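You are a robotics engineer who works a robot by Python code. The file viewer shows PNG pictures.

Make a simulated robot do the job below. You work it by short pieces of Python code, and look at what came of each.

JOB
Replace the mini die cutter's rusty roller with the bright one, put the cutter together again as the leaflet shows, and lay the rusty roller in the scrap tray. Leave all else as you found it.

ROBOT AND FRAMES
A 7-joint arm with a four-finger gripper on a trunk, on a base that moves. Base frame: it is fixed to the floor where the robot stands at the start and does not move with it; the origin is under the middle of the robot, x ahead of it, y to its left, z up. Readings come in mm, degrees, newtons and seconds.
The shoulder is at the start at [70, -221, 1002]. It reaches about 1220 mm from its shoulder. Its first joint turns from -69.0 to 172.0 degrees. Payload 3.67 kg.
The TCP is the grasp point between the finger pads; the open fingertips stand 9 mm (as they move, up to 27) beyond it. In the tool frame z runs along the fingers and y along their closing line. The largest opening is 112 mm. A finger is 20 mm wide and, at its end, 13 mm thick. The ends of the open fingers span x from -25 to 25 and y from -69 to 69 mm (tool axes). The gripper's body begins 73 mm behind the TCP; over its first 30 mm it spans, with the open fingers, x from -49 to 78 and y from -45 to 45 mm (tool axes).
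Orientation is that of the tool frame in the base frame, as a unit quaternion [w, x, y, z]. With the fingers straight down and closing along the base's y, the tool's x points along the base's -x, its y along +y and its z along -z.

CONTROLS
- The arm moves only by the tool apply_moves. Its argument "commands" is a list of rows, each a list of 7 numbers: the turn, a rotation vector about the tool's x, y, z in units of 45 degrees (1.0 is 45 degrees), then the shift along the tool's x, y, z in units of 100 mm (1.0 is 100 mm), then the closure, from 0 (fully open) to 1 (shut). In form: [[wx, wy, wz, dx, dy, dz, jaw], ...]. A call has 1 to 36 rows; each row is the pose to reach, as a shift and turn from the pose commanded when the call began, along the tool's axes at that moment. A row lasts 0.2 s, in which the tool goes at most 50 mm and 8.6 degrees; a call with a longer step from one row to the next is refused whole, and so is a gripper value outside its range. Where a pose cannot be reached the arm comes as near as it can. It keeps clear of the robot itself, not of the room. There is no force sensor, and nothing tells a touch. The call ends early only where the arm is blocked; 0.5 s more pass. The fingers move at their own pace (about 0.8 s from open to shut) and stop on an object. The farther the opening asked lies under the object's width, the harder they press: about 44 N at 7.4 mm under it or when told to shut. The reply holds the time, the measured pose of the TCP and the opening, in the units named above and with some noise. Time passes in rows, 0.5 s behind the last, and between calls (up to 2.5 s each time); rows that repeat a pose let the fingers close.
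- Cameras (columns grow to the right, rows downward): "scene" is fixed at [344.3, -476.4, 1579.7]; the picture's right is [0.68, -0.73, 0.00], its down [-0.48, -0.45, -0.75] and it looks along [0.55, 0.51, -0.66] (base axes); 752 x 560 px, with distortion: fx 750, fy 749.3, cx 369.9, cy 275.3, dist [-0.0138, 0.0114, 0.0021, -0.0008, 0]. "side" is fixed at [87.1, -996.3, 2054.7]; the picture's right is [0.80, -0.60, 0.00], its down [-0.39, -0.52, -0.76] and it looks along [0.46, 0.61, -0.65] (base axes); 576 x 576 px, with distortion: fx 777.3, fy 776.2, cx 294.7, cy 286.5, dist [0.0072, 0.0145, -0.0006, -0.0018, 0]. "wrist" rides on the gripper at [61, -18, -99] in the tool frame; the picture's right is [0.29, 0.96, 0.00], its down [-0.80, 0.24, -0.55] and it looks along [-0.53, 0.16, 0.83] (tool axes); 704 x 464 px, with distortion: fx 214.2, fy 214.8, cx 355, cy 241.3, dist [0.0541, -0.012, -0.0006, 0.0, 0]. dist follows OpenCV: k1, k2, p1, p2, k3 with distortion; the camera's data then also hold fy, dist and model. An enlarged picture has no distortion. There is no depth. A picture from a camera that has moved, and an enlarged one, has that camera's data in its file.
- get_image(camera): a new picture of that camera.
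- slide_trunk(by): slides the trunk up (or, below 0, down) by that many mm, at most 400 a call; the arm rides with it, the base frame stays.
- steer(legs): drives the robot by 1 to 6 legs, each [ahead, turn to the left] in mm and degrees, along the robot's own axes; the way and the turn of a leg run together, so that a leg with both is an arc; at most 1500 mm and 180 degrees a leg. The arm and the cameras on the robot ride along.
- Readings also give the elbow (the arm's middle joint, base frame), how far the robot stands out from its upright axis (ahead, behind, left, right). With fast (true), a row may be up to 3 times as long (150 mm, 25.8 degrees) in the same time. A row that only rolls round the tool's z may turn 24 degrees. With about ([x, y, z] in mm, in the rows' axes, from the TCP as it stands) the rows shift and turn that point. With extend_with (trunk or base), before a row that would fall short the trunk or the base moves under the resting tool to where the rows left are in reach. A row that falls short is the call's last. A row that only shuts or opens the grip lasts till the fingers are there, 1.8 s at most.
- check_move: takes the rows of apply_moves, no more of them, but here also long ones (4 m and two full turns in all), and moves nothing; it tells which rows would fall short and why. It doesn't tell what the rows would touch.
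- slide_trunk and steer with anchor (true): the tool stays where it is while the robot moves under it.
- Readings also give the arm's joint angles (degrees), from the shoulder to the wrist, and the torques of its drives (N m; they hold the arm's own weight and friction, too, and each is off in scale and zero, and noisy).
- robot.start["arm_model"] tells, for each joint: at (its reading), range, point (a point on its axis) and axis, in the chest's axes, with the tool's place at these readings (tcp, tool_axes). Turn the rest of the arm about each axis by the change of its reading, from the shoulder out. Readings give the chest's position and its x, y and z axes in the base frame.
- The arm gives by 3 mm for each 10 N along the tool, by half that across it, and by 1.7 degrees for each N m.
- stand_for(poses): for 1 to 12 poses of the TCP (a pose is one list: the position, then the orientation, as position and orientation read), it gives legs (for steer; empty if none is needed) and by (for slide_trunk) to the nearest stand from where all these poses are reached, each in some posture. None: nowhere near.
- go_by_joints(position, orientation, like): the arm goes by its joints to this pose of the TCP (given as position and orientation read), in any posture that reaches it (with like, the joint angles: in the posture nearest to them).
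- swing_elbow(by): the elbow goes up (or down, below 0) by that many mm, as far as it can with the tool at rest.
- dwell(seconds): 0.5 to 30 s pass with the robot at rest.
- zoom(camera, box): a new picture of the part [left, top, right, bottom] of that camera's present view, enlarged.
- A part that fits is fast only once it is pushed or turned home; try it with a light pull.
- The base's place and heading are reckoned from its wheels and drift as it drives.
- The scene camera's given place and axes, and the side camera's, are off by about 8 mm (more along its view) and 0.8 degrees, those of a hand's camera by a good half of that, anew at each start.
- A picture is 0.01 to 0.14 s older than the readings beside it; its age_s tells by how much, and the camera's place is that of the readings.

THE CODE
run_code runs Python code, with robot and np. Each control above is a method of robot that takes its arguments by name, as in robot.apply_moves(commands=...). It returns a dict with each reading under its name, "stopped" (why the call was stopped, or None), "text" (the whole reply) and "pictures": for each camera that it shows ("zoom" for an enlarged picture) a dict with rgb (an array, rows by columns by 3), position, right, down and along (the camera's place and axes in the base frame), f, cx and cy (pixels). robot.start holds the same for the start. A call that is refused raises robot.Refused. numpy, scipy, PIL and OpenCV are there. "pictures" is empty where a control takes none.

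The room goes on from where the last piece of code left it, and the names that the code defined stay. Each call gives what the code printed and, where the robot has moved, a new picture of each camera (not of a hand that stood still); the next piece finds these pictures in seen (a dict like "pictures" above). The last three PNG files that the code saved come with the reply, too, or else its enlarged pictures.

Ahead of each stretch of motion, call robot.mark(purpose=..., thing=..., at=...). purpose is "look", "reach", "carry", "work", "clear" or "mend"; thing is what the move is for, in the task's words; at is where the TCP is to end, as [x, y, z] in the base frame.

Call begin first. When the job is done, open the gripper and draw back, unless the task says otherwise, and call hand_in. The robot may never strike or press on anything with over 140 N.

Request:
begin()

```text
The code runs in /workdir/runs/start0.
clock: 0.0
position: [389.6, 362.9, 1155.9]
orientation: [0.0, 0.0, 1.0, 0.0]
opening: 112.0
joint angles: [123.5, -9.6, 105.4, 89.2, 123.2, 98.0, -74.3]
joint torques: [27.84, 17.6, 15.7, -13.67, 0.25, -0.19, -0.55]
elbow: [489.0, -99.3, 1288.6]
trunk travel left (down, up): [-450.0, 390.0]
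robot x, y, heading: [0.1, -0.1, -0.1]
stands out: [579.0, 280.0, 441.0, 300.0]
chest position: [0.5, -0.6, 1001.2]
chest axes: [[1.0, 0.0, -0.0002], [0.0, 1.0, 0.0], [0.0002, 0.0, 1.0]]
at 0 s; pictures: scene, wrist, side
```

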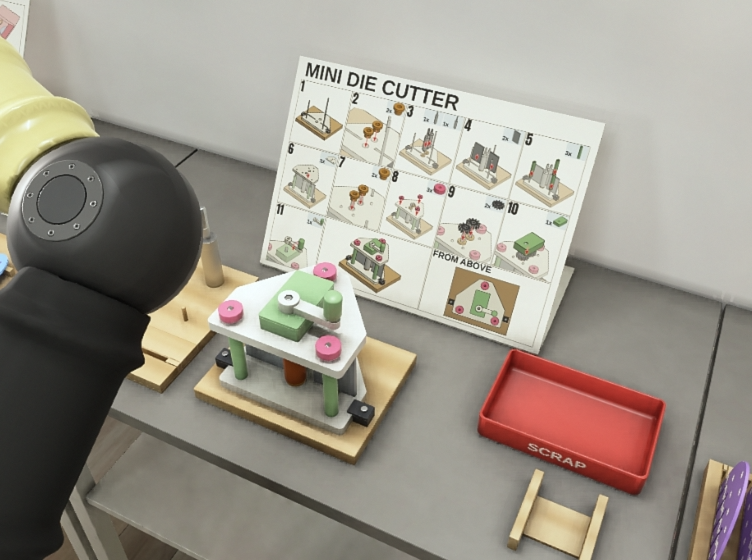

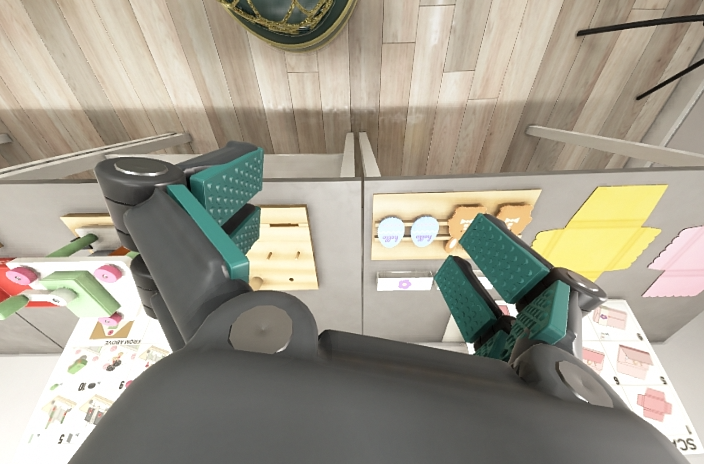

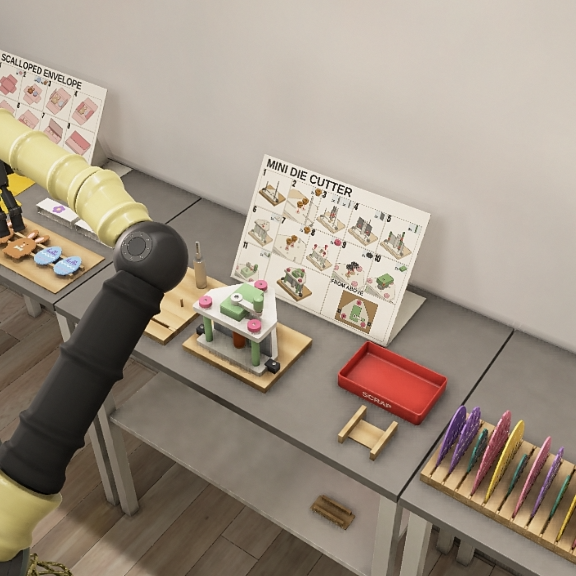

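```python
from PIL import Image
import os
print(os.getcwd())
print(robot.start.keys())
print(robot.start['arm_model'])
def zs(cam, box, name, scale=1):
    r = robot.zoom(camera=cam, box=box)
    p = r['pictures']['zoom']
    im = Image.fromarray(p['rgb'])
    if scale!=1: im = im.resize((int(im.width*scale), int(im.height*scale)), Image.LANCZOS)
    im.save(name)
    return p
p=zs('scene',[255,50,615,360],'a.png'); print(p['rgb'].shape, {k:v for k,v in p.items() if k!='rgb'})
p=zs('scene',[180,240,430,470],'b.png')
p=zs('side',[120,220,330,400],'c.png')
```

```text
/workdir/runs/start0
dict_keys(['stopped', 'text', 'clock', 'position', 'orientation', 'opening', 'joint angles', 'joint torques', 'elbow', 'trunk travel left (down, up)', 'robot x, y, heading', 'stands out', 'chest position', 'chest axes', 'pictures', 'arm_model'])
{'at': [123.52, -9.56, 105.36, 89.18, 123.21, 98.05, -74.25], 'range': [[-66.0, 170.0], [-23.0, 147.0], [-147.0, 147.0], [2.0, 144.0], [-164.0, 164.0], [-115.0, 115.0], [-172.0, 172.0]], 'point': [[69.8, -136.2, 0.1], [69.8, -221.5, 0.1], [198.1, -195.6, 85.1], [487.1, -100.3, 288.2], [476.1, 51.7, 329.5], [388.6, 362.8, 375.3], [388.6, 362.8, 320.3]], 'axis': [[0.0, -1.0, 0.0], [0.5524, 0.0, -0.8336], [0.822, 0.1661, 0.5447], [-0.496, -0.2612, 0.8281], [-0.268, 0.9532, 0.1401], [-0.9627, -0.2706, -0.0006], [0.0006, 0.0003, -1.0]], 'slides': [False, False, False, False, False, False, False], 'tcp': [388.7, 362.8, 153.8], 'tool_axes': [[-1.0, 0.0008, -0.0006], [0.0008, 1.0, 0.0003], [0.0006, 0.0003, -1.0]]}
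(561, 752, 3) {'position': array([ 344.3, -476.4, 1579.7]), 'right': array([ 0.6827, -0.7307,  0.    ]), 'down': array([-0.4829, -0.4511, -0.7505]), 'along': array([ 0.5484,  0.5124, -0.6608]), 'f': 1350.0, 'cx': 257.9, 'cy': 408.2, 'age_s': 0.077}
at 0 s; pictures: a.png, b.png, c.png
```

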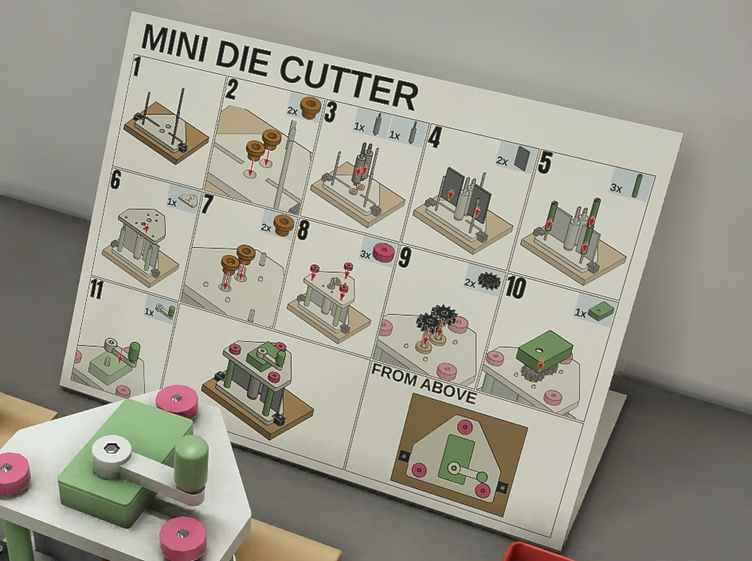

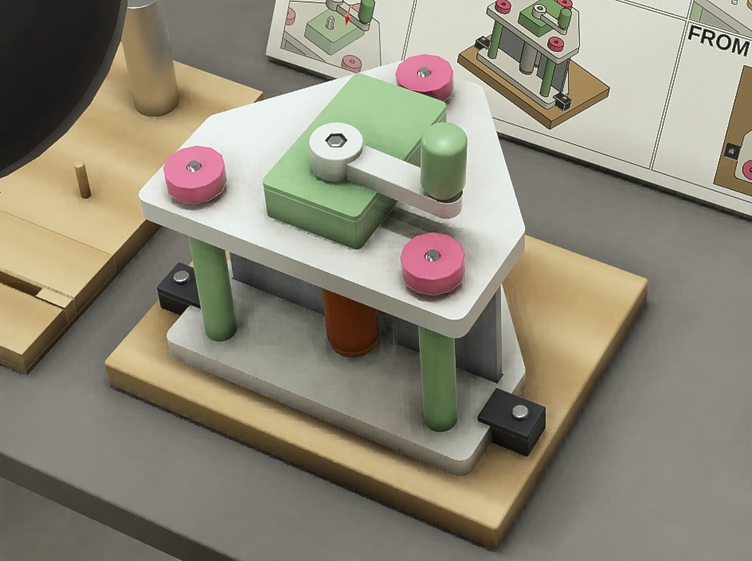

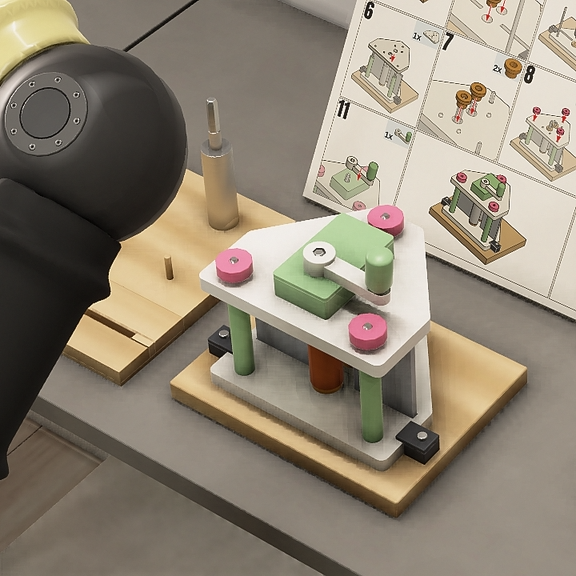

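```python
p=zs('scene',[285,75,410,170],'a.png',1.5)
p=zs('scene',[390,100,515,195],'b.png',1.5)
p=zs('scene',[470,115,595,210],'c.png',1.5)
```

```text
at 0 s; pictures: a.png, b.png, c.png
```

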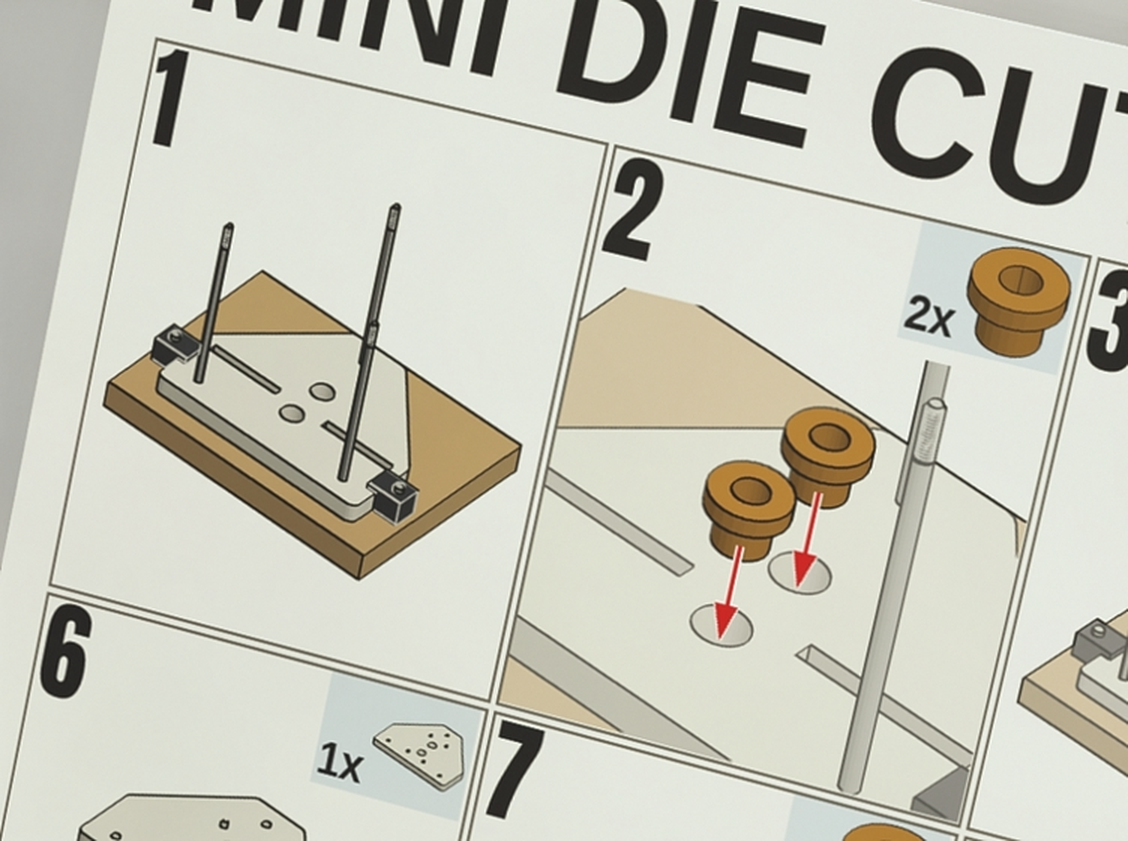

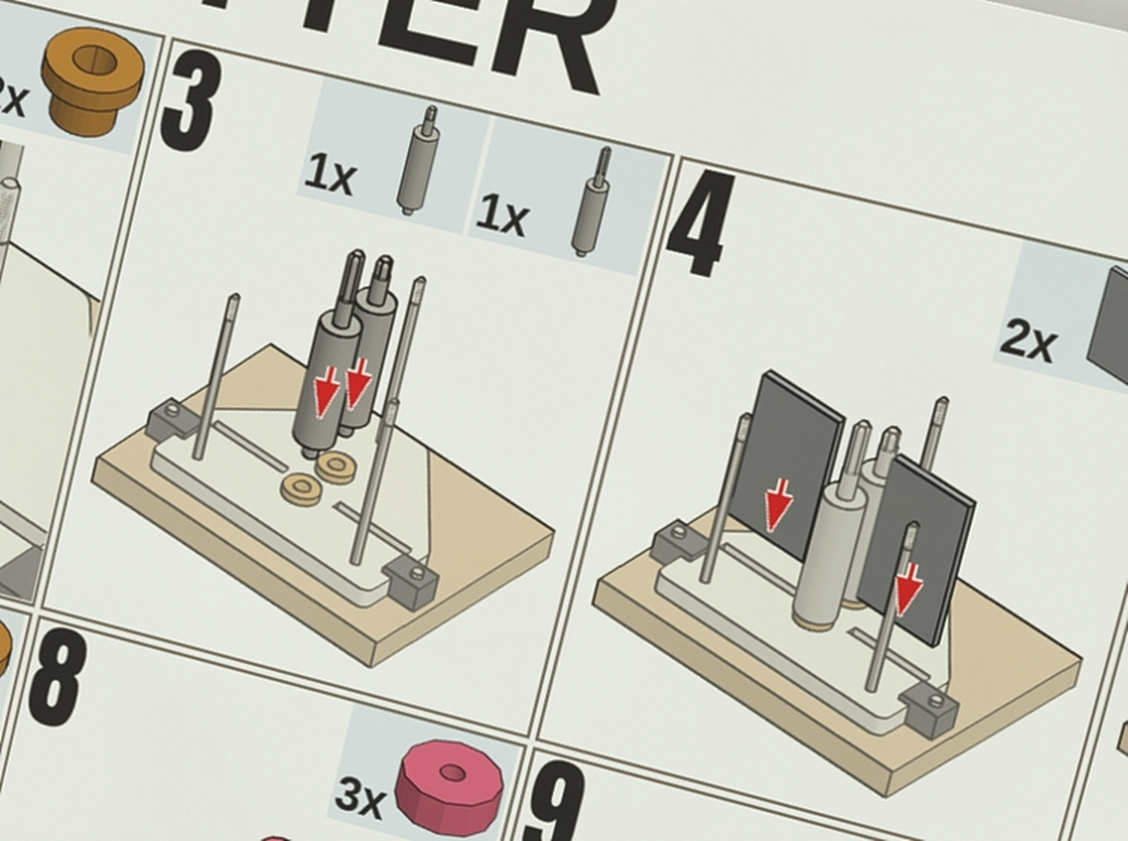

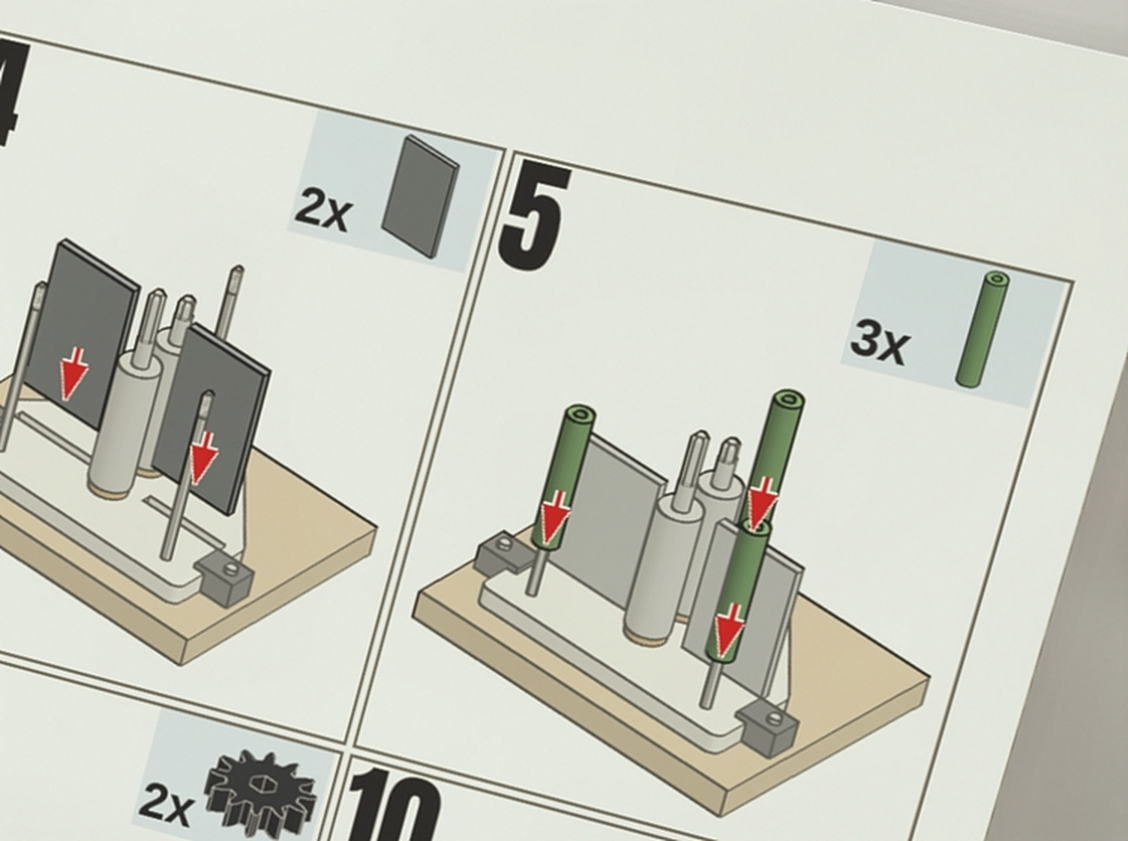

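```python
p=zs('scene',[270,135,395,230],'a.png',1.5)
p=zs('scene',[380,170,505,265],'b.png',1.5)
p=zs('scene',[440,190,565,285],'c.png',1.5)
```

```text
at 0 s; pictures: a.png, b.png, c.png
```

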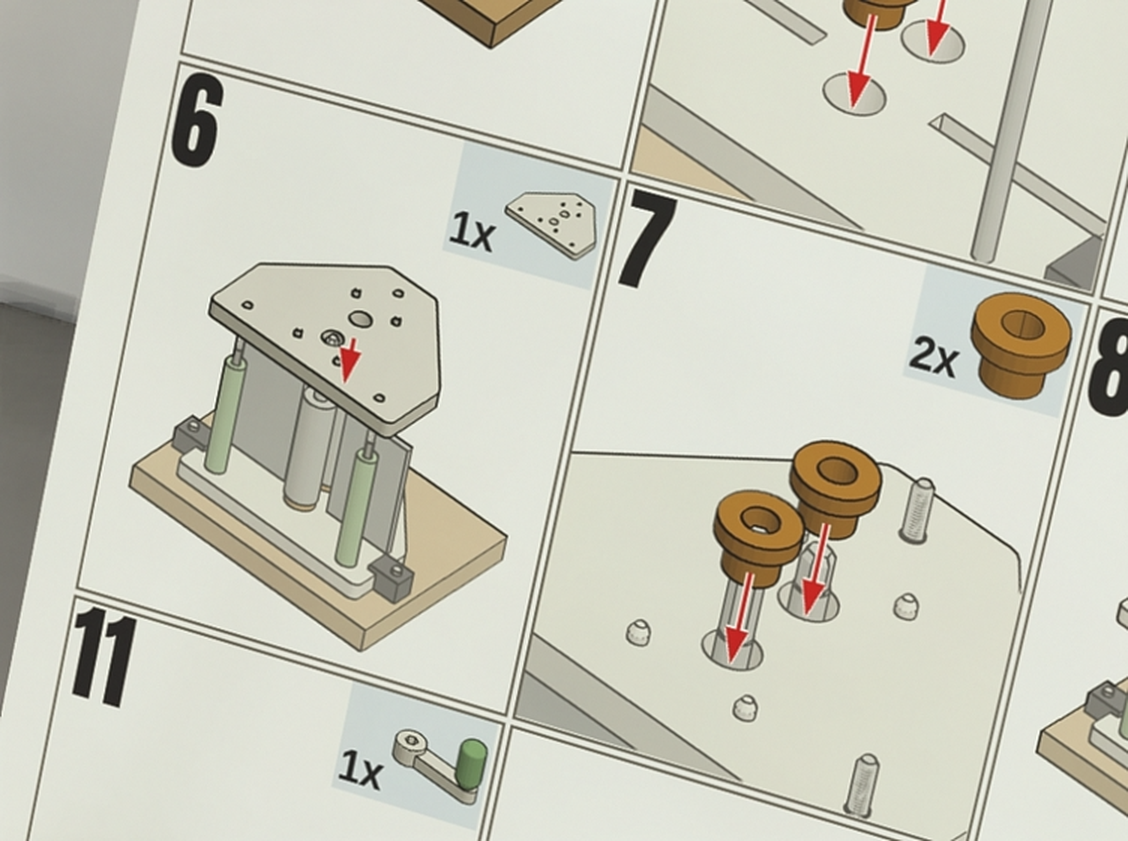

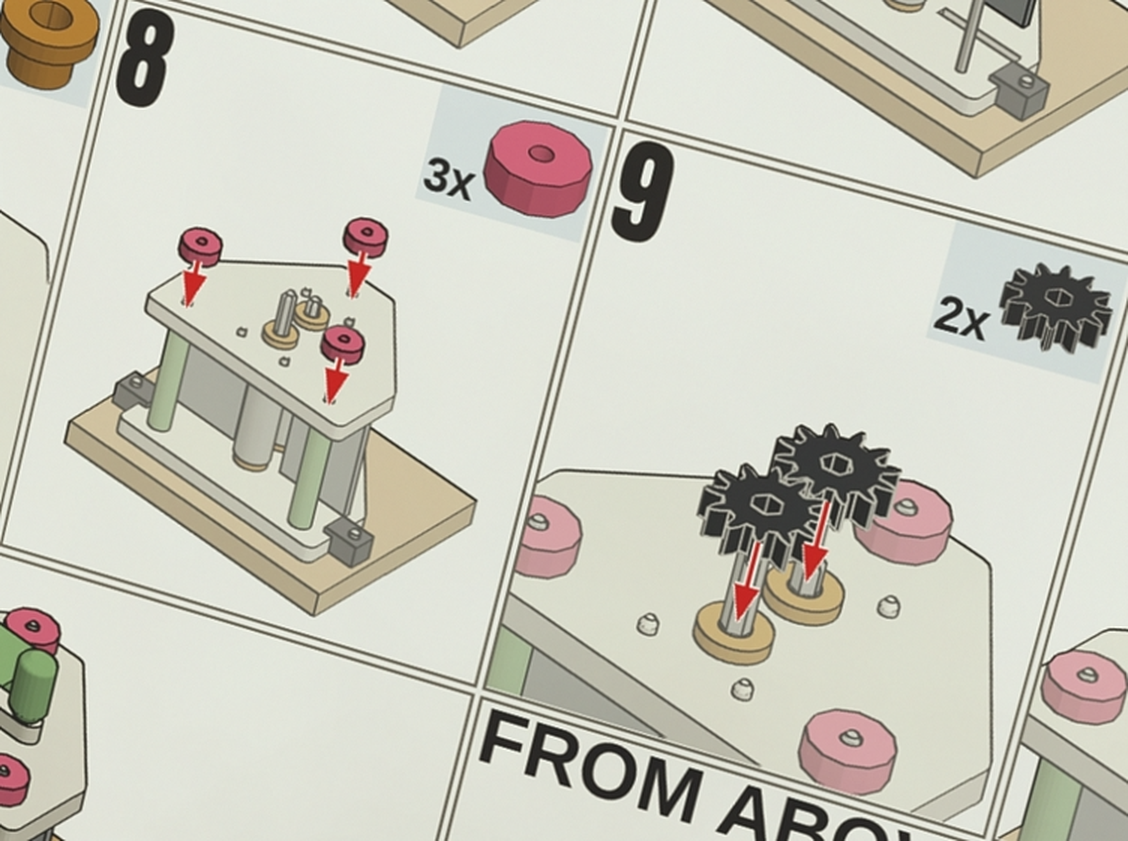

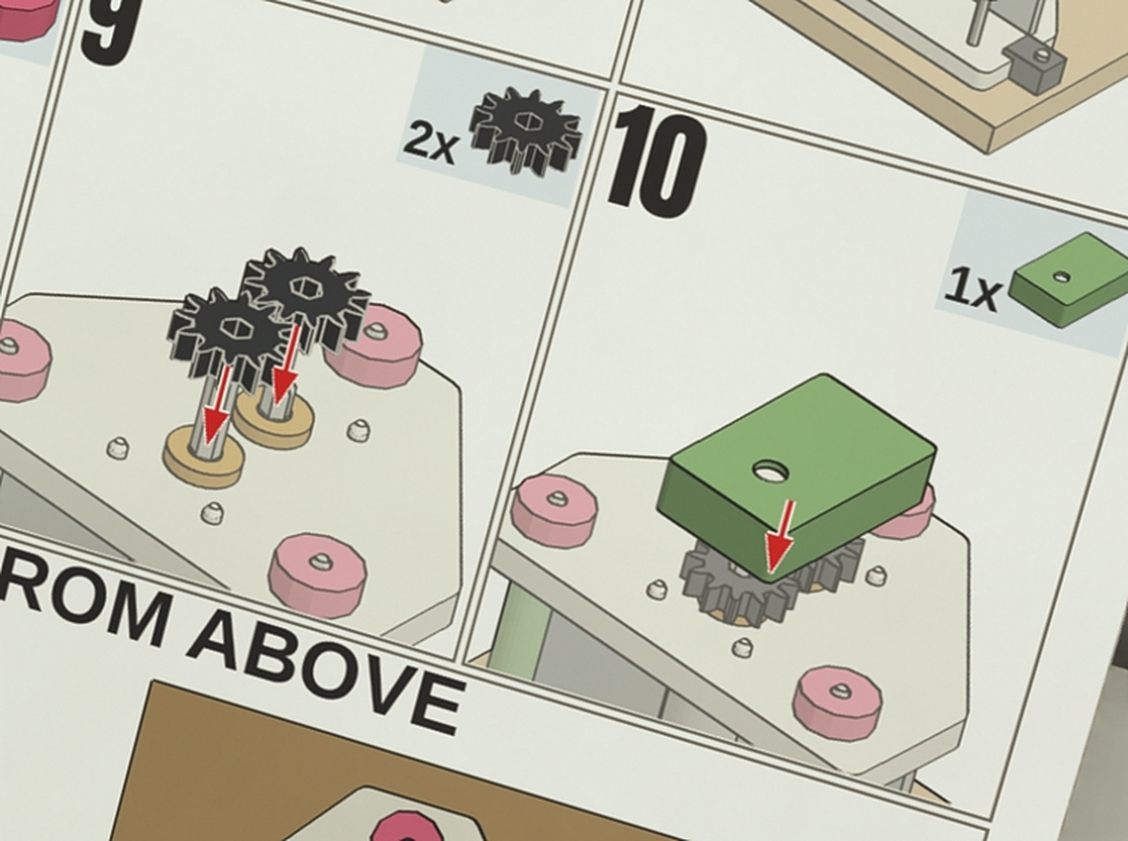

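```python
p=zs('scene',[255,195,380,290],'a.png',1.5)
p=zs('scene',[315,215,440,310],'b.png',1.5)
p=zs('scene',[420,250,545,345],'c.png',1.5)
```

```text
at 0 s; pictures: a.png, b.png, c.png
```

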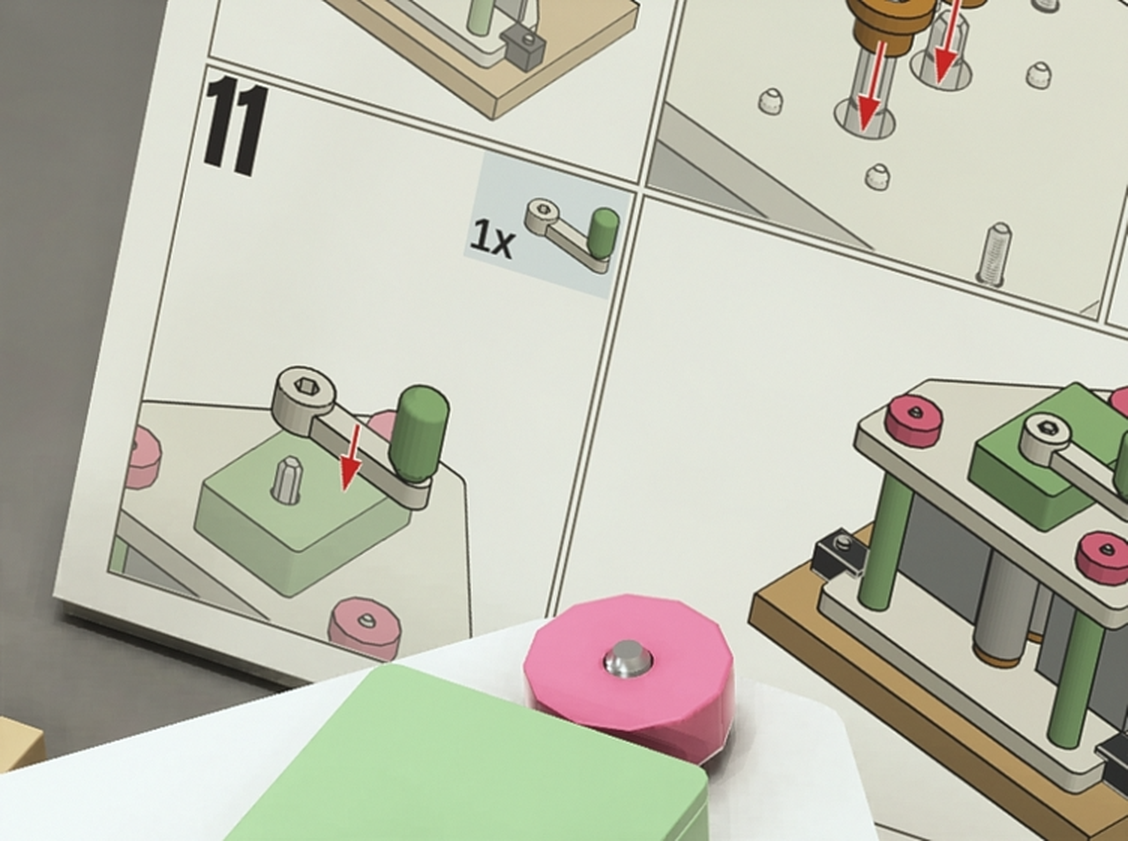

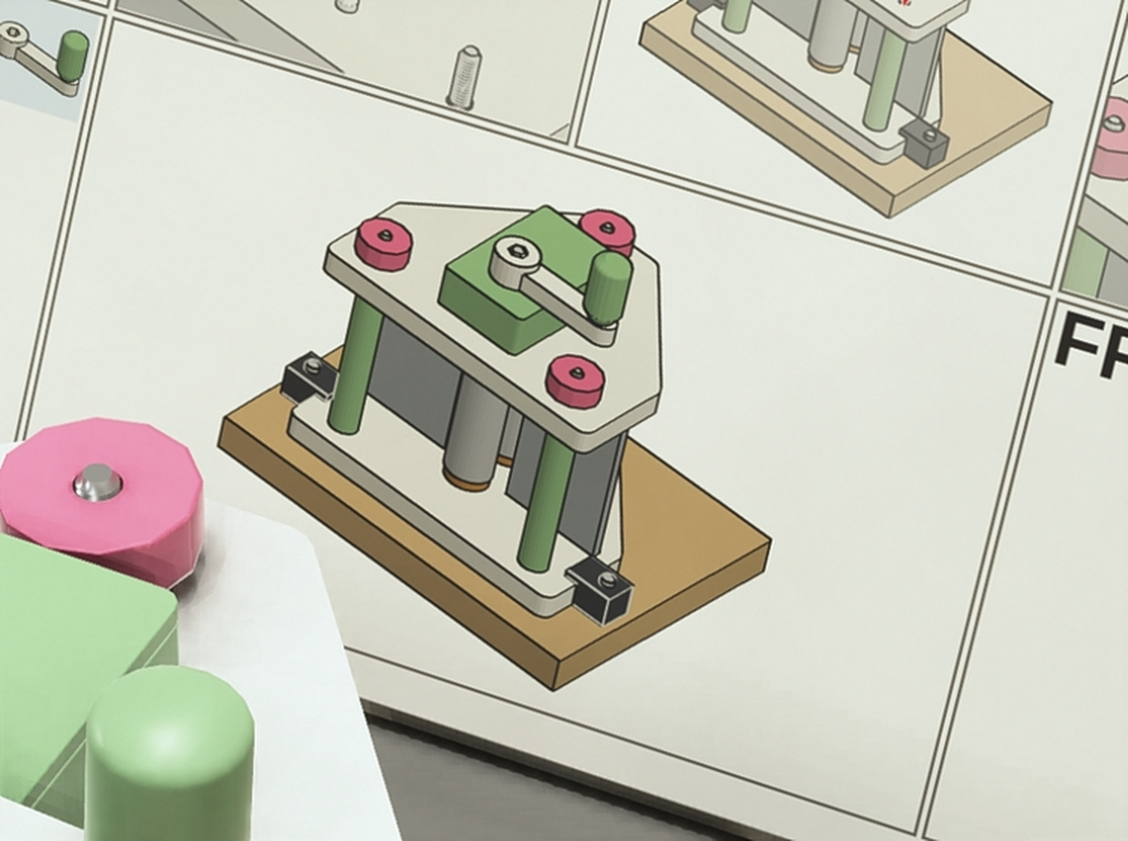

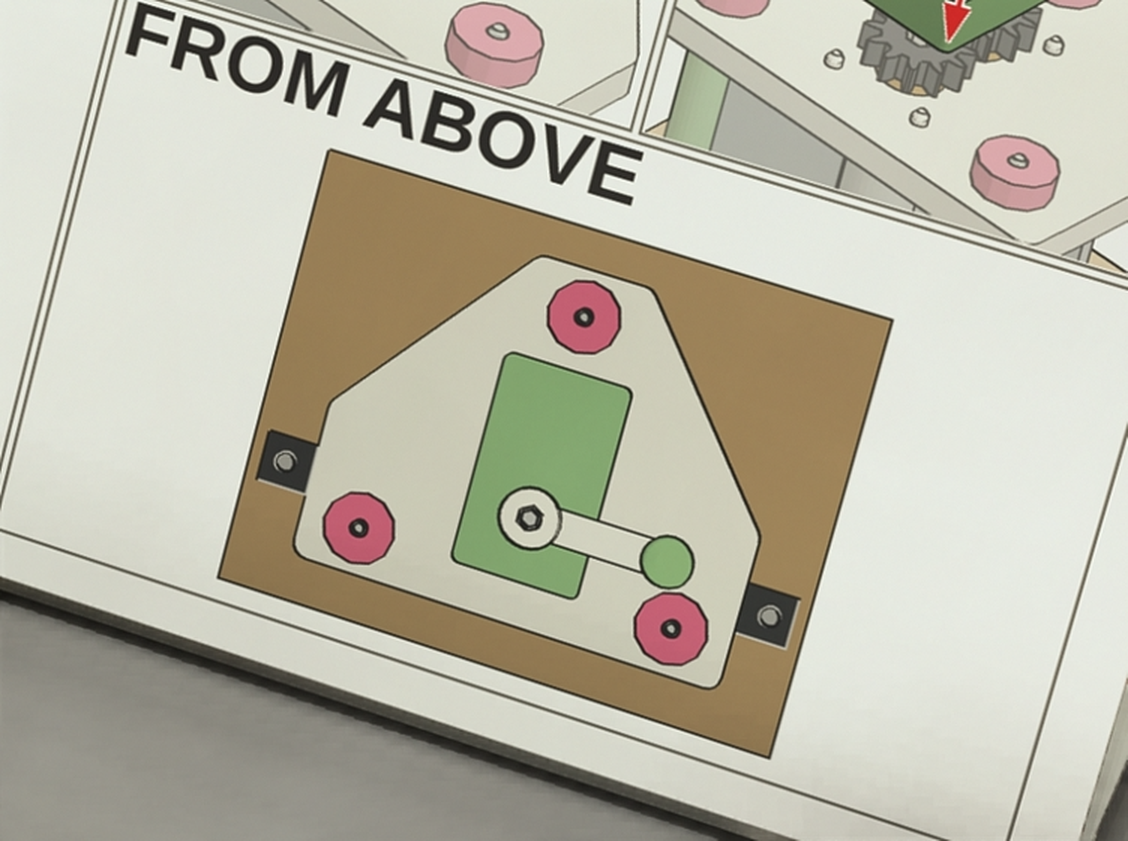

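```python
p=zs('scene',[100,190,300,400],'a.png',1.5)
p=zs('scene',[460,340,690,560],'b.png',1.5)
p=zs('wrist',[170,170,350,320],'c.png',1.5)
print({k:v for k,v in robot.start['pictures']['wrist'].items() if k!='rgb'})
print({k:v for k,v in robot.start['pictures']['scene'].items() if k!='rgb'})
print({k:v for k,v in robot.start['pictures']['side'].items() if k!='rgb'})
```

```text
{'position': array([ 327.6,  345.9, 1255.7]), 'right': array([-0.2864,  0.9581, -0.0013]), 'down': array([0.7972, 0.239 , 0.5545]), 'along': array([ 0.5315,  0.1578, -0.8322]), 'f': 214.2, 'cx': 355.0, 'cy': 241.3, 'fy': 214.8, 'dist': array([ 0.0541, -0.012 , -0.0006,  0.    ,  0.    ]), 'model': 'radial', 'age_s': 0.047}
{'position': array([ 344.3, -476.4, 1579.7]), 'right': array([ 0.6827, -0.7307,  0.    ]), 'down': array([-0.4829, -0.4511, -0.7505]), 'along': array([ 0.5484,  0.5124, -0.6608]), 'f': 750.0, 'cx': 369.9, 'cy': 275.3, 'fy': 749.3, 'dist': array([-0.0138,  0.0114,  0.0021, -0.0008,  0.    ]), 'model': 'radial', 'age_s': 0.077}
{'position': array([  87.1, -996.3, 2054.7]), 'right': array([ 0.7983, -0.6023,  0.    ]), 'down': array([-0.3889, -0.5155, -0.7635]), 'along': array([ 0.4599,  0.6095, -0.6458]), 'f': 777.3, 'cx': 294.7, 'cy': 286.5, 'fy': 776.2, 'dist': array([ 0.0072,  0.0145, -0.0006, -0.0018,  0.    ]), 'model': 'radial', 'age_s': 0.074}
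at 0 s; pictures: a.png, b.png, c.png
```

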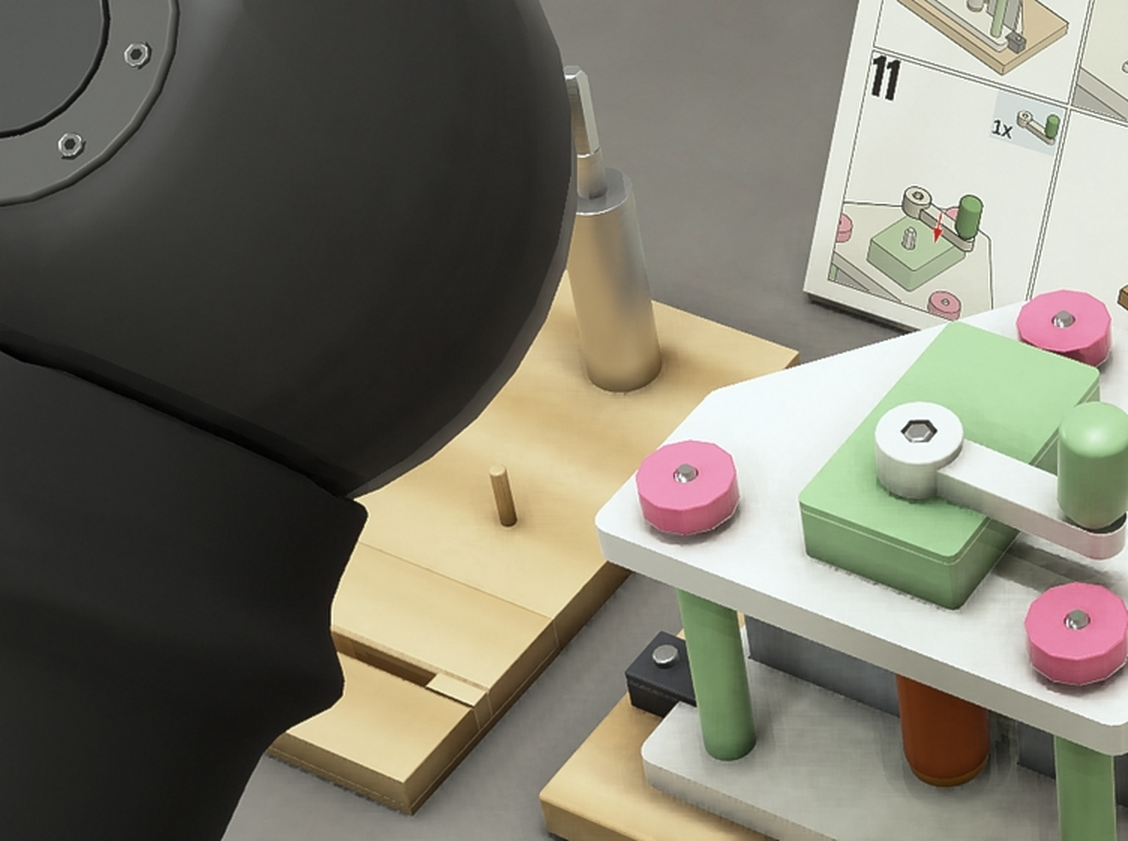

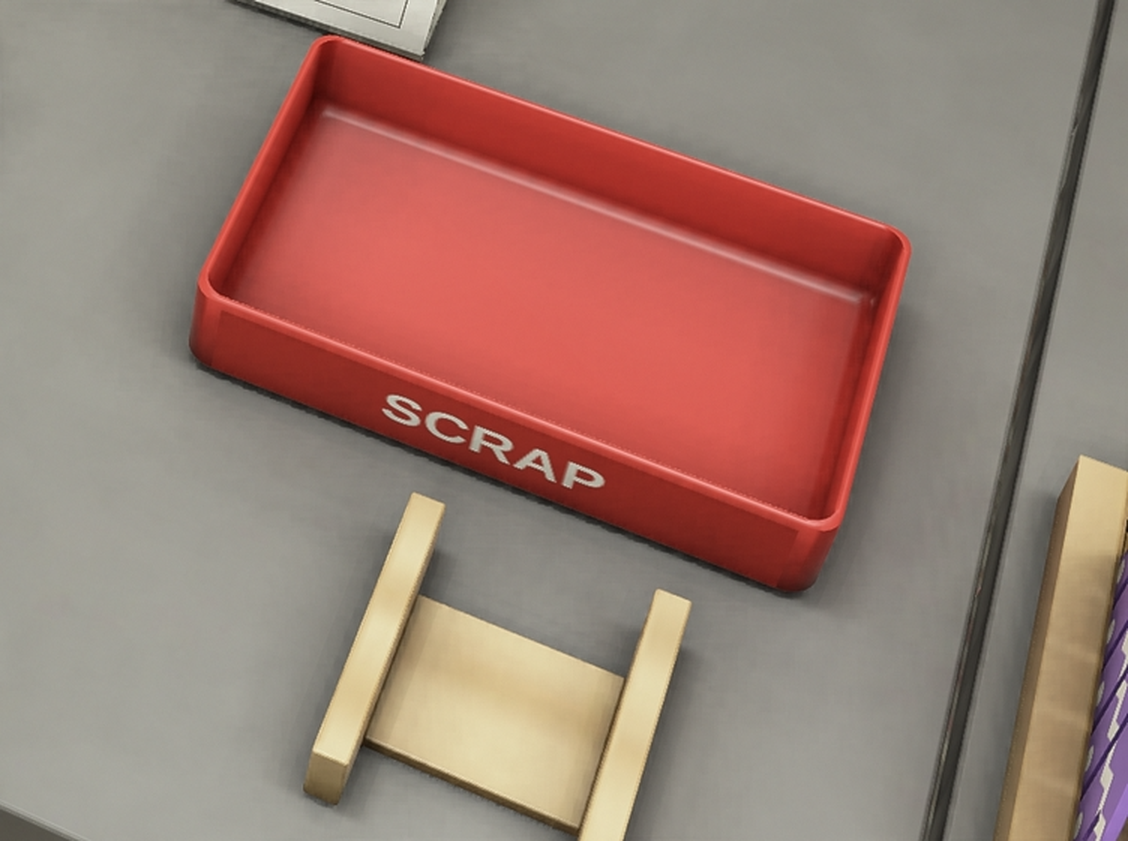

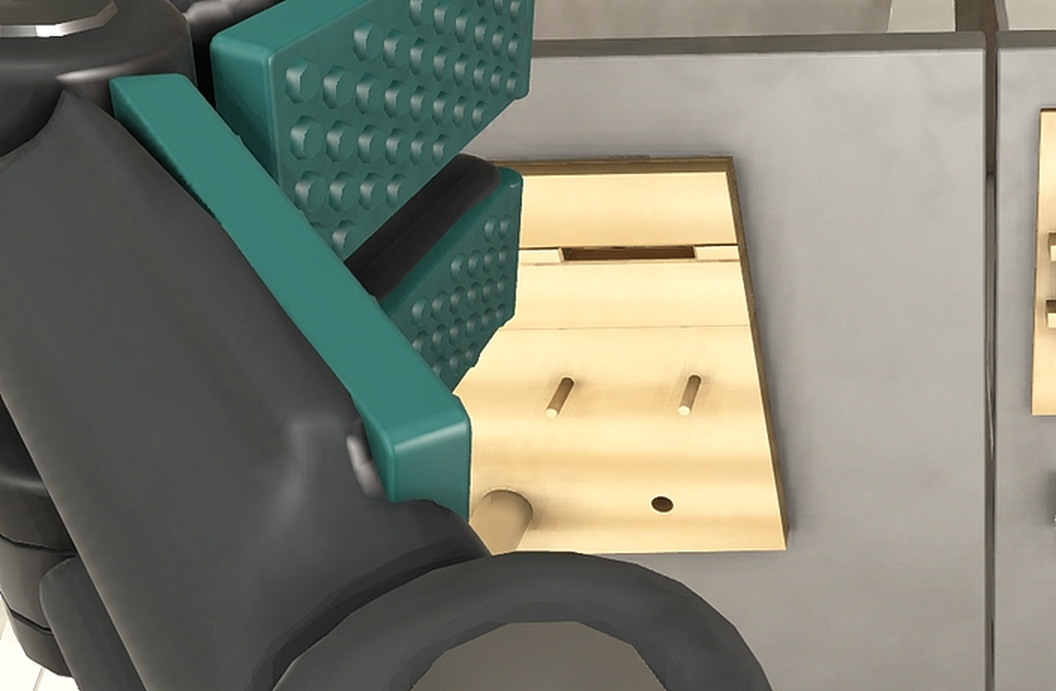

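```python
import cv2, pickle
from scipy.spatial.transform import Rotation as Rot
from scipy.optimize import least_squares
from PIL import ImageDraw
np.set_printoptions(precision=2, suppress=True, linewidth=150)
P={}
state={'last':robot.start}
def Z(cam, box, name, show=True):
    r = robot.zoom(camera=cam, box=[float(b) for b in box])
    p = dict(r['pictures']['zoom']); p['cam']=cam
    p['tcp']=np.array(r.get('position', state['last']['position'])); p['q']=np.array(r.get('orientation', state['last']['orientation']))
    P[name]=p
    if show: Image.fromarray(p['rgb']).save(name+'.png')
    return p
r=robot.zoom(camera='scene', box=[200,250,325,343]); print(r.keys()); print(r['text'])
Z('scene',[200,255,375,385],'s1'); Z('side',[185,270,295,380],'d1');Z('scene',[185,300,425,470],'s2')
for n in ['s1','d1','s2']: print(P[n]['rgb'].shape,P[n]['f'],P[n]['cx'],P[n]['cy'])
```

```text
dict_keys(['stopped', 'text', '6.01 times; it has an f, cx and cy of its own', 'pictures'])
6.01 times; it has an f, cx and cy of its own
(561, 752, 3) 3222.7 730.0 88.3
(576, 576, 3) 4063.8 573.6 86.2
(561, 752, 3) 2348.9 579.1 -63.3
at 0 s; pictures: s1.png, d1.png, s2.png
```

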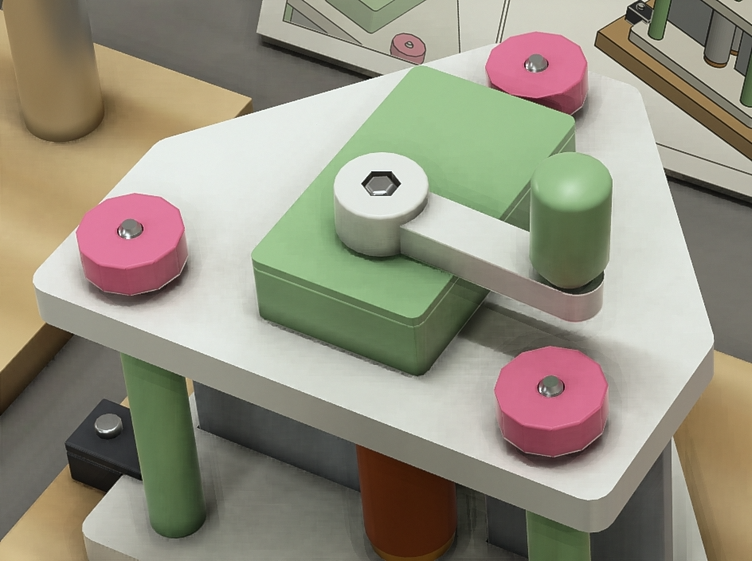

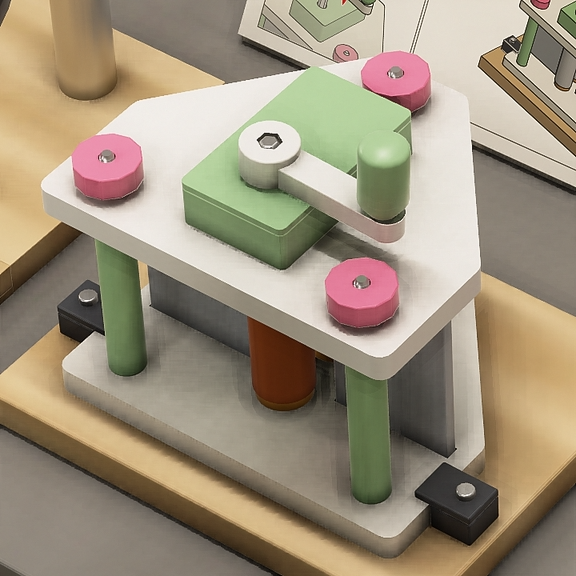

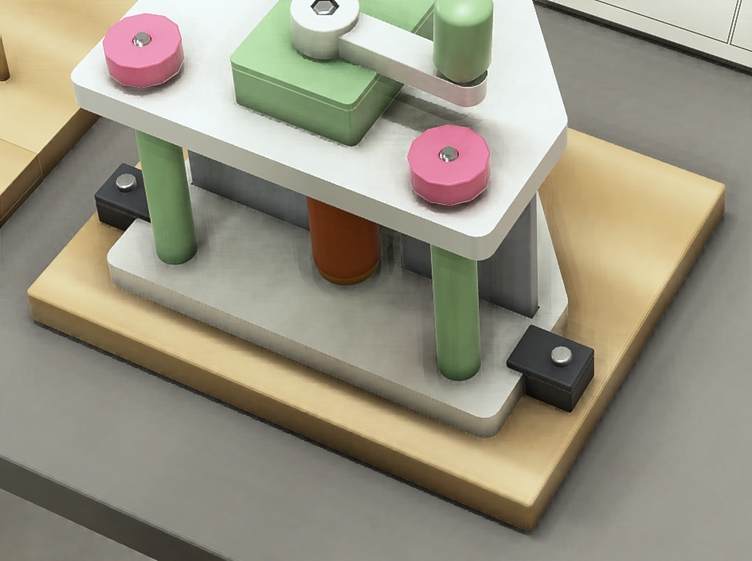

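```python
def ray(p,u,v):
    if 'dist' in p:
        K=np.array([[p['f'],0,p['cx']],[0,p.get('fy',p['f']),p['cy']],[0,0,1]])
        x,y=cv2.undistortPointsIter(np.array([[[u,v]]],float),K,np.array(p['dist']),None,None,(3,100,1e-9))[0,0]
    else:
        x=(u-p['cx'])/p['f']; y=(v-p['cy'])/p['f']
    d=p['right']*x+p['down']*y+p['along']
    return np.array(p['position']), d/np.linalg.norm(d)
def tri(obs):
    A=np.zeros((3,3)); b=np.zeros(3); rs=[]
    for n,u,v in obs:
        o,d=ray(P[n] if isinstance(n,str) else n,u,v); M=np.eye(3)-np.outer(d,d); A+=M; b+=M@o; rs.append((o,M))
    X=np.linalg.solve(A,b)
    return X,[round(float(np.linalg.norm(M@(X-o))),1) for o,M in rs]
def onz(n,u,v,z):
    o,d=ray(P[n] if isinstance(n,str) else n,u,v); return o+d*(z-o[2])/d[2]
Z('wrist',[0,200,180,350],'w1')
print(P['w1']['rgb'].shape,P['w1']['f'],P['w1']['cx'],P['w1']['cy'],P['w1']['along'])
print(tri([('s1',130,227),('d1',107,155)]))
print(tri([('s1',550,384),('d1',362,281)]))
print(tri([('s1',536,62),('d1',395,72)]))
for c in ['scene','side','wrist']:
    P[c+'0']=dict(robot.start['pictures'][c]); P[c+'0']['cam']=c; P[c+'0']['tcp']=np.array(robot.start['position']); P[c+'0']['q']=np.array(robot.start['orientation'])
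```

```text
(461, 704, 3) 683.0 1135.1 127.1 [ 0.53  0.16 -0.83]
(array([ 516.61, -203.47, 1277.03]), [2.3, 2.3])
(array([ 626.71, -165.5 , 1135.49]), [1.1, 1.1])
(array([ 677.  , -112.35, 1158.87]), [3.7, 3.7])
at 0 s; pictures: w1.png
```

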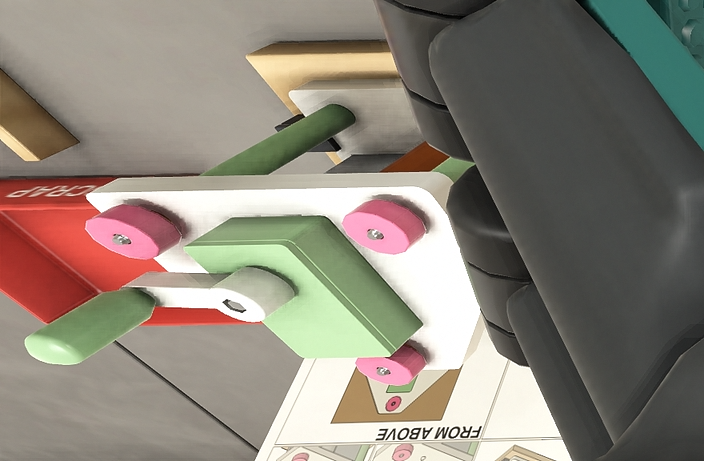

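```python
for nm,a,b in [('nutL',(130,227),(374,237)),('nutR',(550,384),(120,238)),('nutB',(536,62),(382,371)),('hub',(381,183),(234,305))]:
    print(nm,tri([('s1',)+a,('w1',)+b]))
print('board corner FR top',tri([('s2',531,505),('w1',246,57)]))
Z('wrist',[225,190,345,300],'w2')
```

```text
nutL (array([ 672.48,   43.93, 1001.15]), [5.6, 5.6])
nutR (array([ 706.16,  -76.09, 1003.75]), [5.2, 5.2])
nutB (array([ 791.77,   15.36, 1000.56]), [4.0, 4.0])
hub (array([ 713.21,  -10.12, 1024.21]), [4.9, 4.9])
board corner FR top (array([ 685.55, -130.83,  878.04]), [6.0, 6.0])
at 0 s; pictures: w2.png
```

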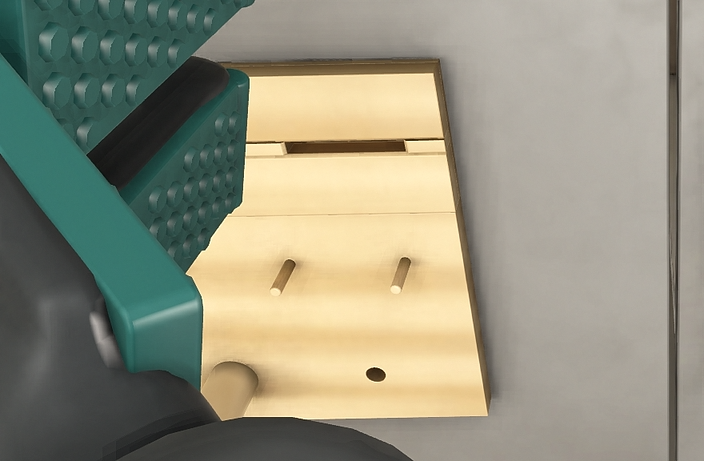

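```python
Z('wrist',[140,130,330,300],'w3');Z('wrist',[410,195,610,365],'w4');Z('side',[0,130,130,260],'d2')
```

```text
at 0 s; pictures: w3.png, w4.png, d2.png
```

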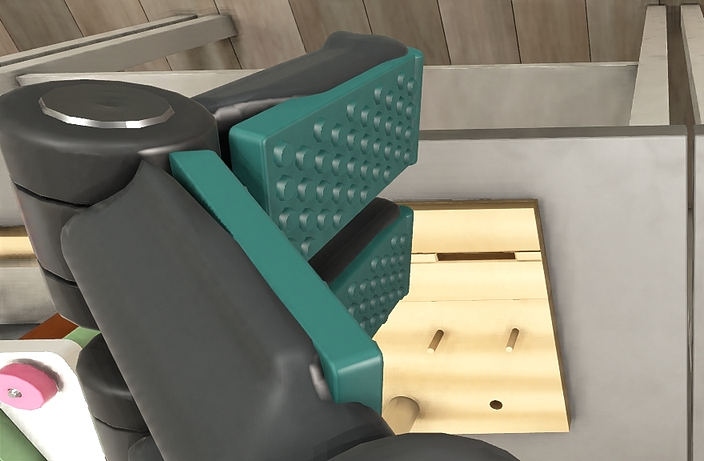

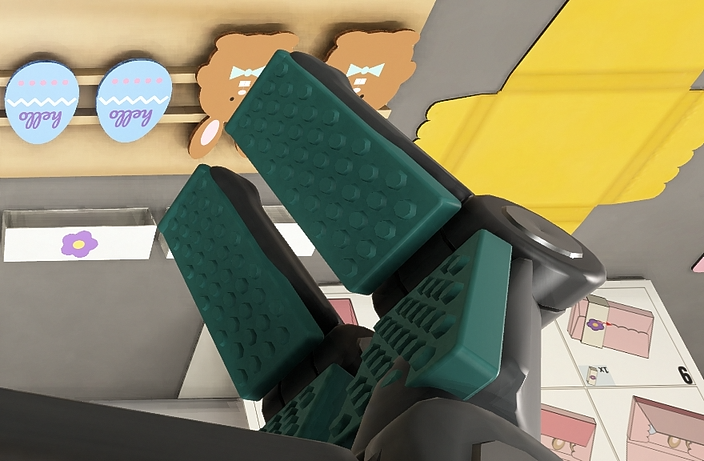

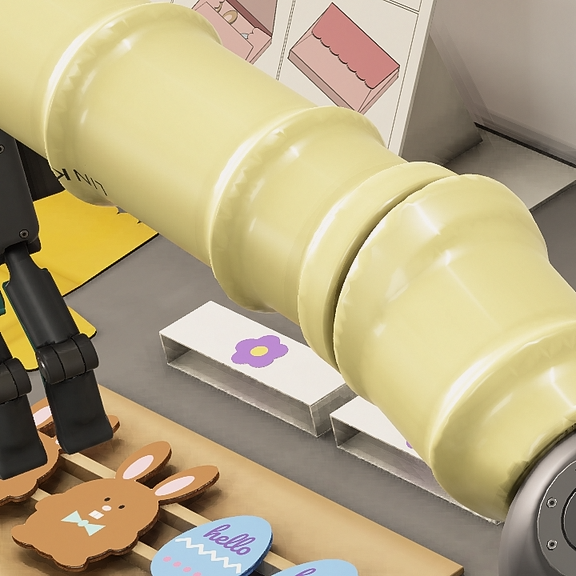

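```python
def Rq(q): return Rot.from_quat([q[1],q[2],q[3],q[0]]).as_matrix()
def qR(R):
    x,y,z,w=Rot.from_matrix(R).as_quat(); return [float(w),float(x),float(y),float(z)]
p=P['wrist0']; R0=Rq(p['q'])
print(R0.T@(p['position']-p['tcp']), R0.T@p['right'],R0.T@p['down'],R0.T@p['along'])
def tray_(n,u,v):
    p=P[n]; o,d=ray(p,u,v); R=Rq(p['q']); return R.T@(o-p['tcp']), R.T@d
def ony(n,u,v,y):
    o,d=tray_(n,u,v); return o+d*(y-o[1])/d[1]
for uv in [(421,52),(417,162),(412,209),(409,292),(265,140)]: print(uv,ony('w3',*uv,-56))
for uv in [(281,50),(225,128),(201,165),(157,228),(445,198),(345,287),(300,330),(243,398)]: print(uv,ony('w4',*uv,56))
def Rdown(yaw):
    # yaw 0: tool x = -x, y=+y, z=-z ; yaw about base z
    return Rot.from_euler('z',yaw,degrees=True).as_matrix()@np.diag([-1.,1,-1])
print(robot.stand_for(poses=[[715,-10,1050]+qR(Rdown(15)),[715,-10,1050]+qR(Rdown(105)),[715,-10,1050]+qR(Rdown(-75)),[760,200,950]+qR(Rdown(0)),[780,-330,900]+qR(Rdown(0))]))
for nm,n,uv,z in [('tray FL','scene0',(480,432),860),('tray FR','scene0',(642,493),860),('tray BR rim','scene0',(665,401),890),('tray BL rim','scene0',(513,350),890),
  ('rest L front','scene0',(511,540),880),('rest L back','scene0',(540,472),880),('rest R back','scene0',(603,497),880),
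  ('leaflet BL','scene0',(260,262),860),('leaflet BR','scene0',(541,353),860),('table edge1','scene0',(112,407),860),('table edge2','scene0',(440,556),860),
  ('rack FR','scene0',(163,390),860),('rack BR','scene0',(266,277),875),('roller','scene0',(214,282),875),('table R','scene0',(690,480),860)]:
    print(nm,onz(n,*uv,z))
```

```text
[ 62.  -17.  -99.8] [0.29 0.96 0.  ] [-0.8   0.24 -0.55] [-0.53  0.16  0.83]
(421, 52) [ 26.54 -56.    19.71]
(417, 162) [  3.18 -56.    21.38]
(412, 209) [ -7.6  -56.    20.04]
(409, 292) [-31.47 -56.    21.53]
(265, 140) [ 26.77 -56.   -32.08]
(281, 50) [33.46 56.   -2.06]
(225, 128) [15.03 56.   -1.34]
(201, 165) [ 5.55 56.   -1.65]
(157, 228) [-13.39  56.    -1.32]
(445, 198) [ 33.98  56.   -43.96]
(345, 287) [ 15.89  56.   -42.89]
(300, 330) [  5.65  56.   -42.64]
(243, 398) [-10.75  56.   -43.91]
{'stopped': None, 'text': 'legs: []\nby: 0.0', 'legs': [], 'by': 0.0, 'pictures': {}}
tray FL [ 826.4  -202.86  860.  ]
tray FR [ 881.73 -381.74  860.  ]
tray BR rim [ 990.18 -346.18  890.  ]
tray BL rim [ 935.59 -168.92  890.  ]
rest L front [ 727.05 -313.61  880.  ]
rest L back [ 814.71 -290.35  880.  ]
rest R back [ 834.15 -356.42  880.  ]
leaflet BL [852.25 221.13 860.  ]
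leaflet BR [ 981.82 -185.25  860.  ]
table edge1 [552.1 145.2 860. ]
table edge2 [ 674.03 -266.2   860.  ]
rack FR [609.94 122.14 860.  ]
rack BR [825.91 175.26 875.  ]
roller [768.96 220.76 875.  ]
table R [ 933.28 -412.92  860.  ]
at 0 s; pictures: scene, wrist, side
```

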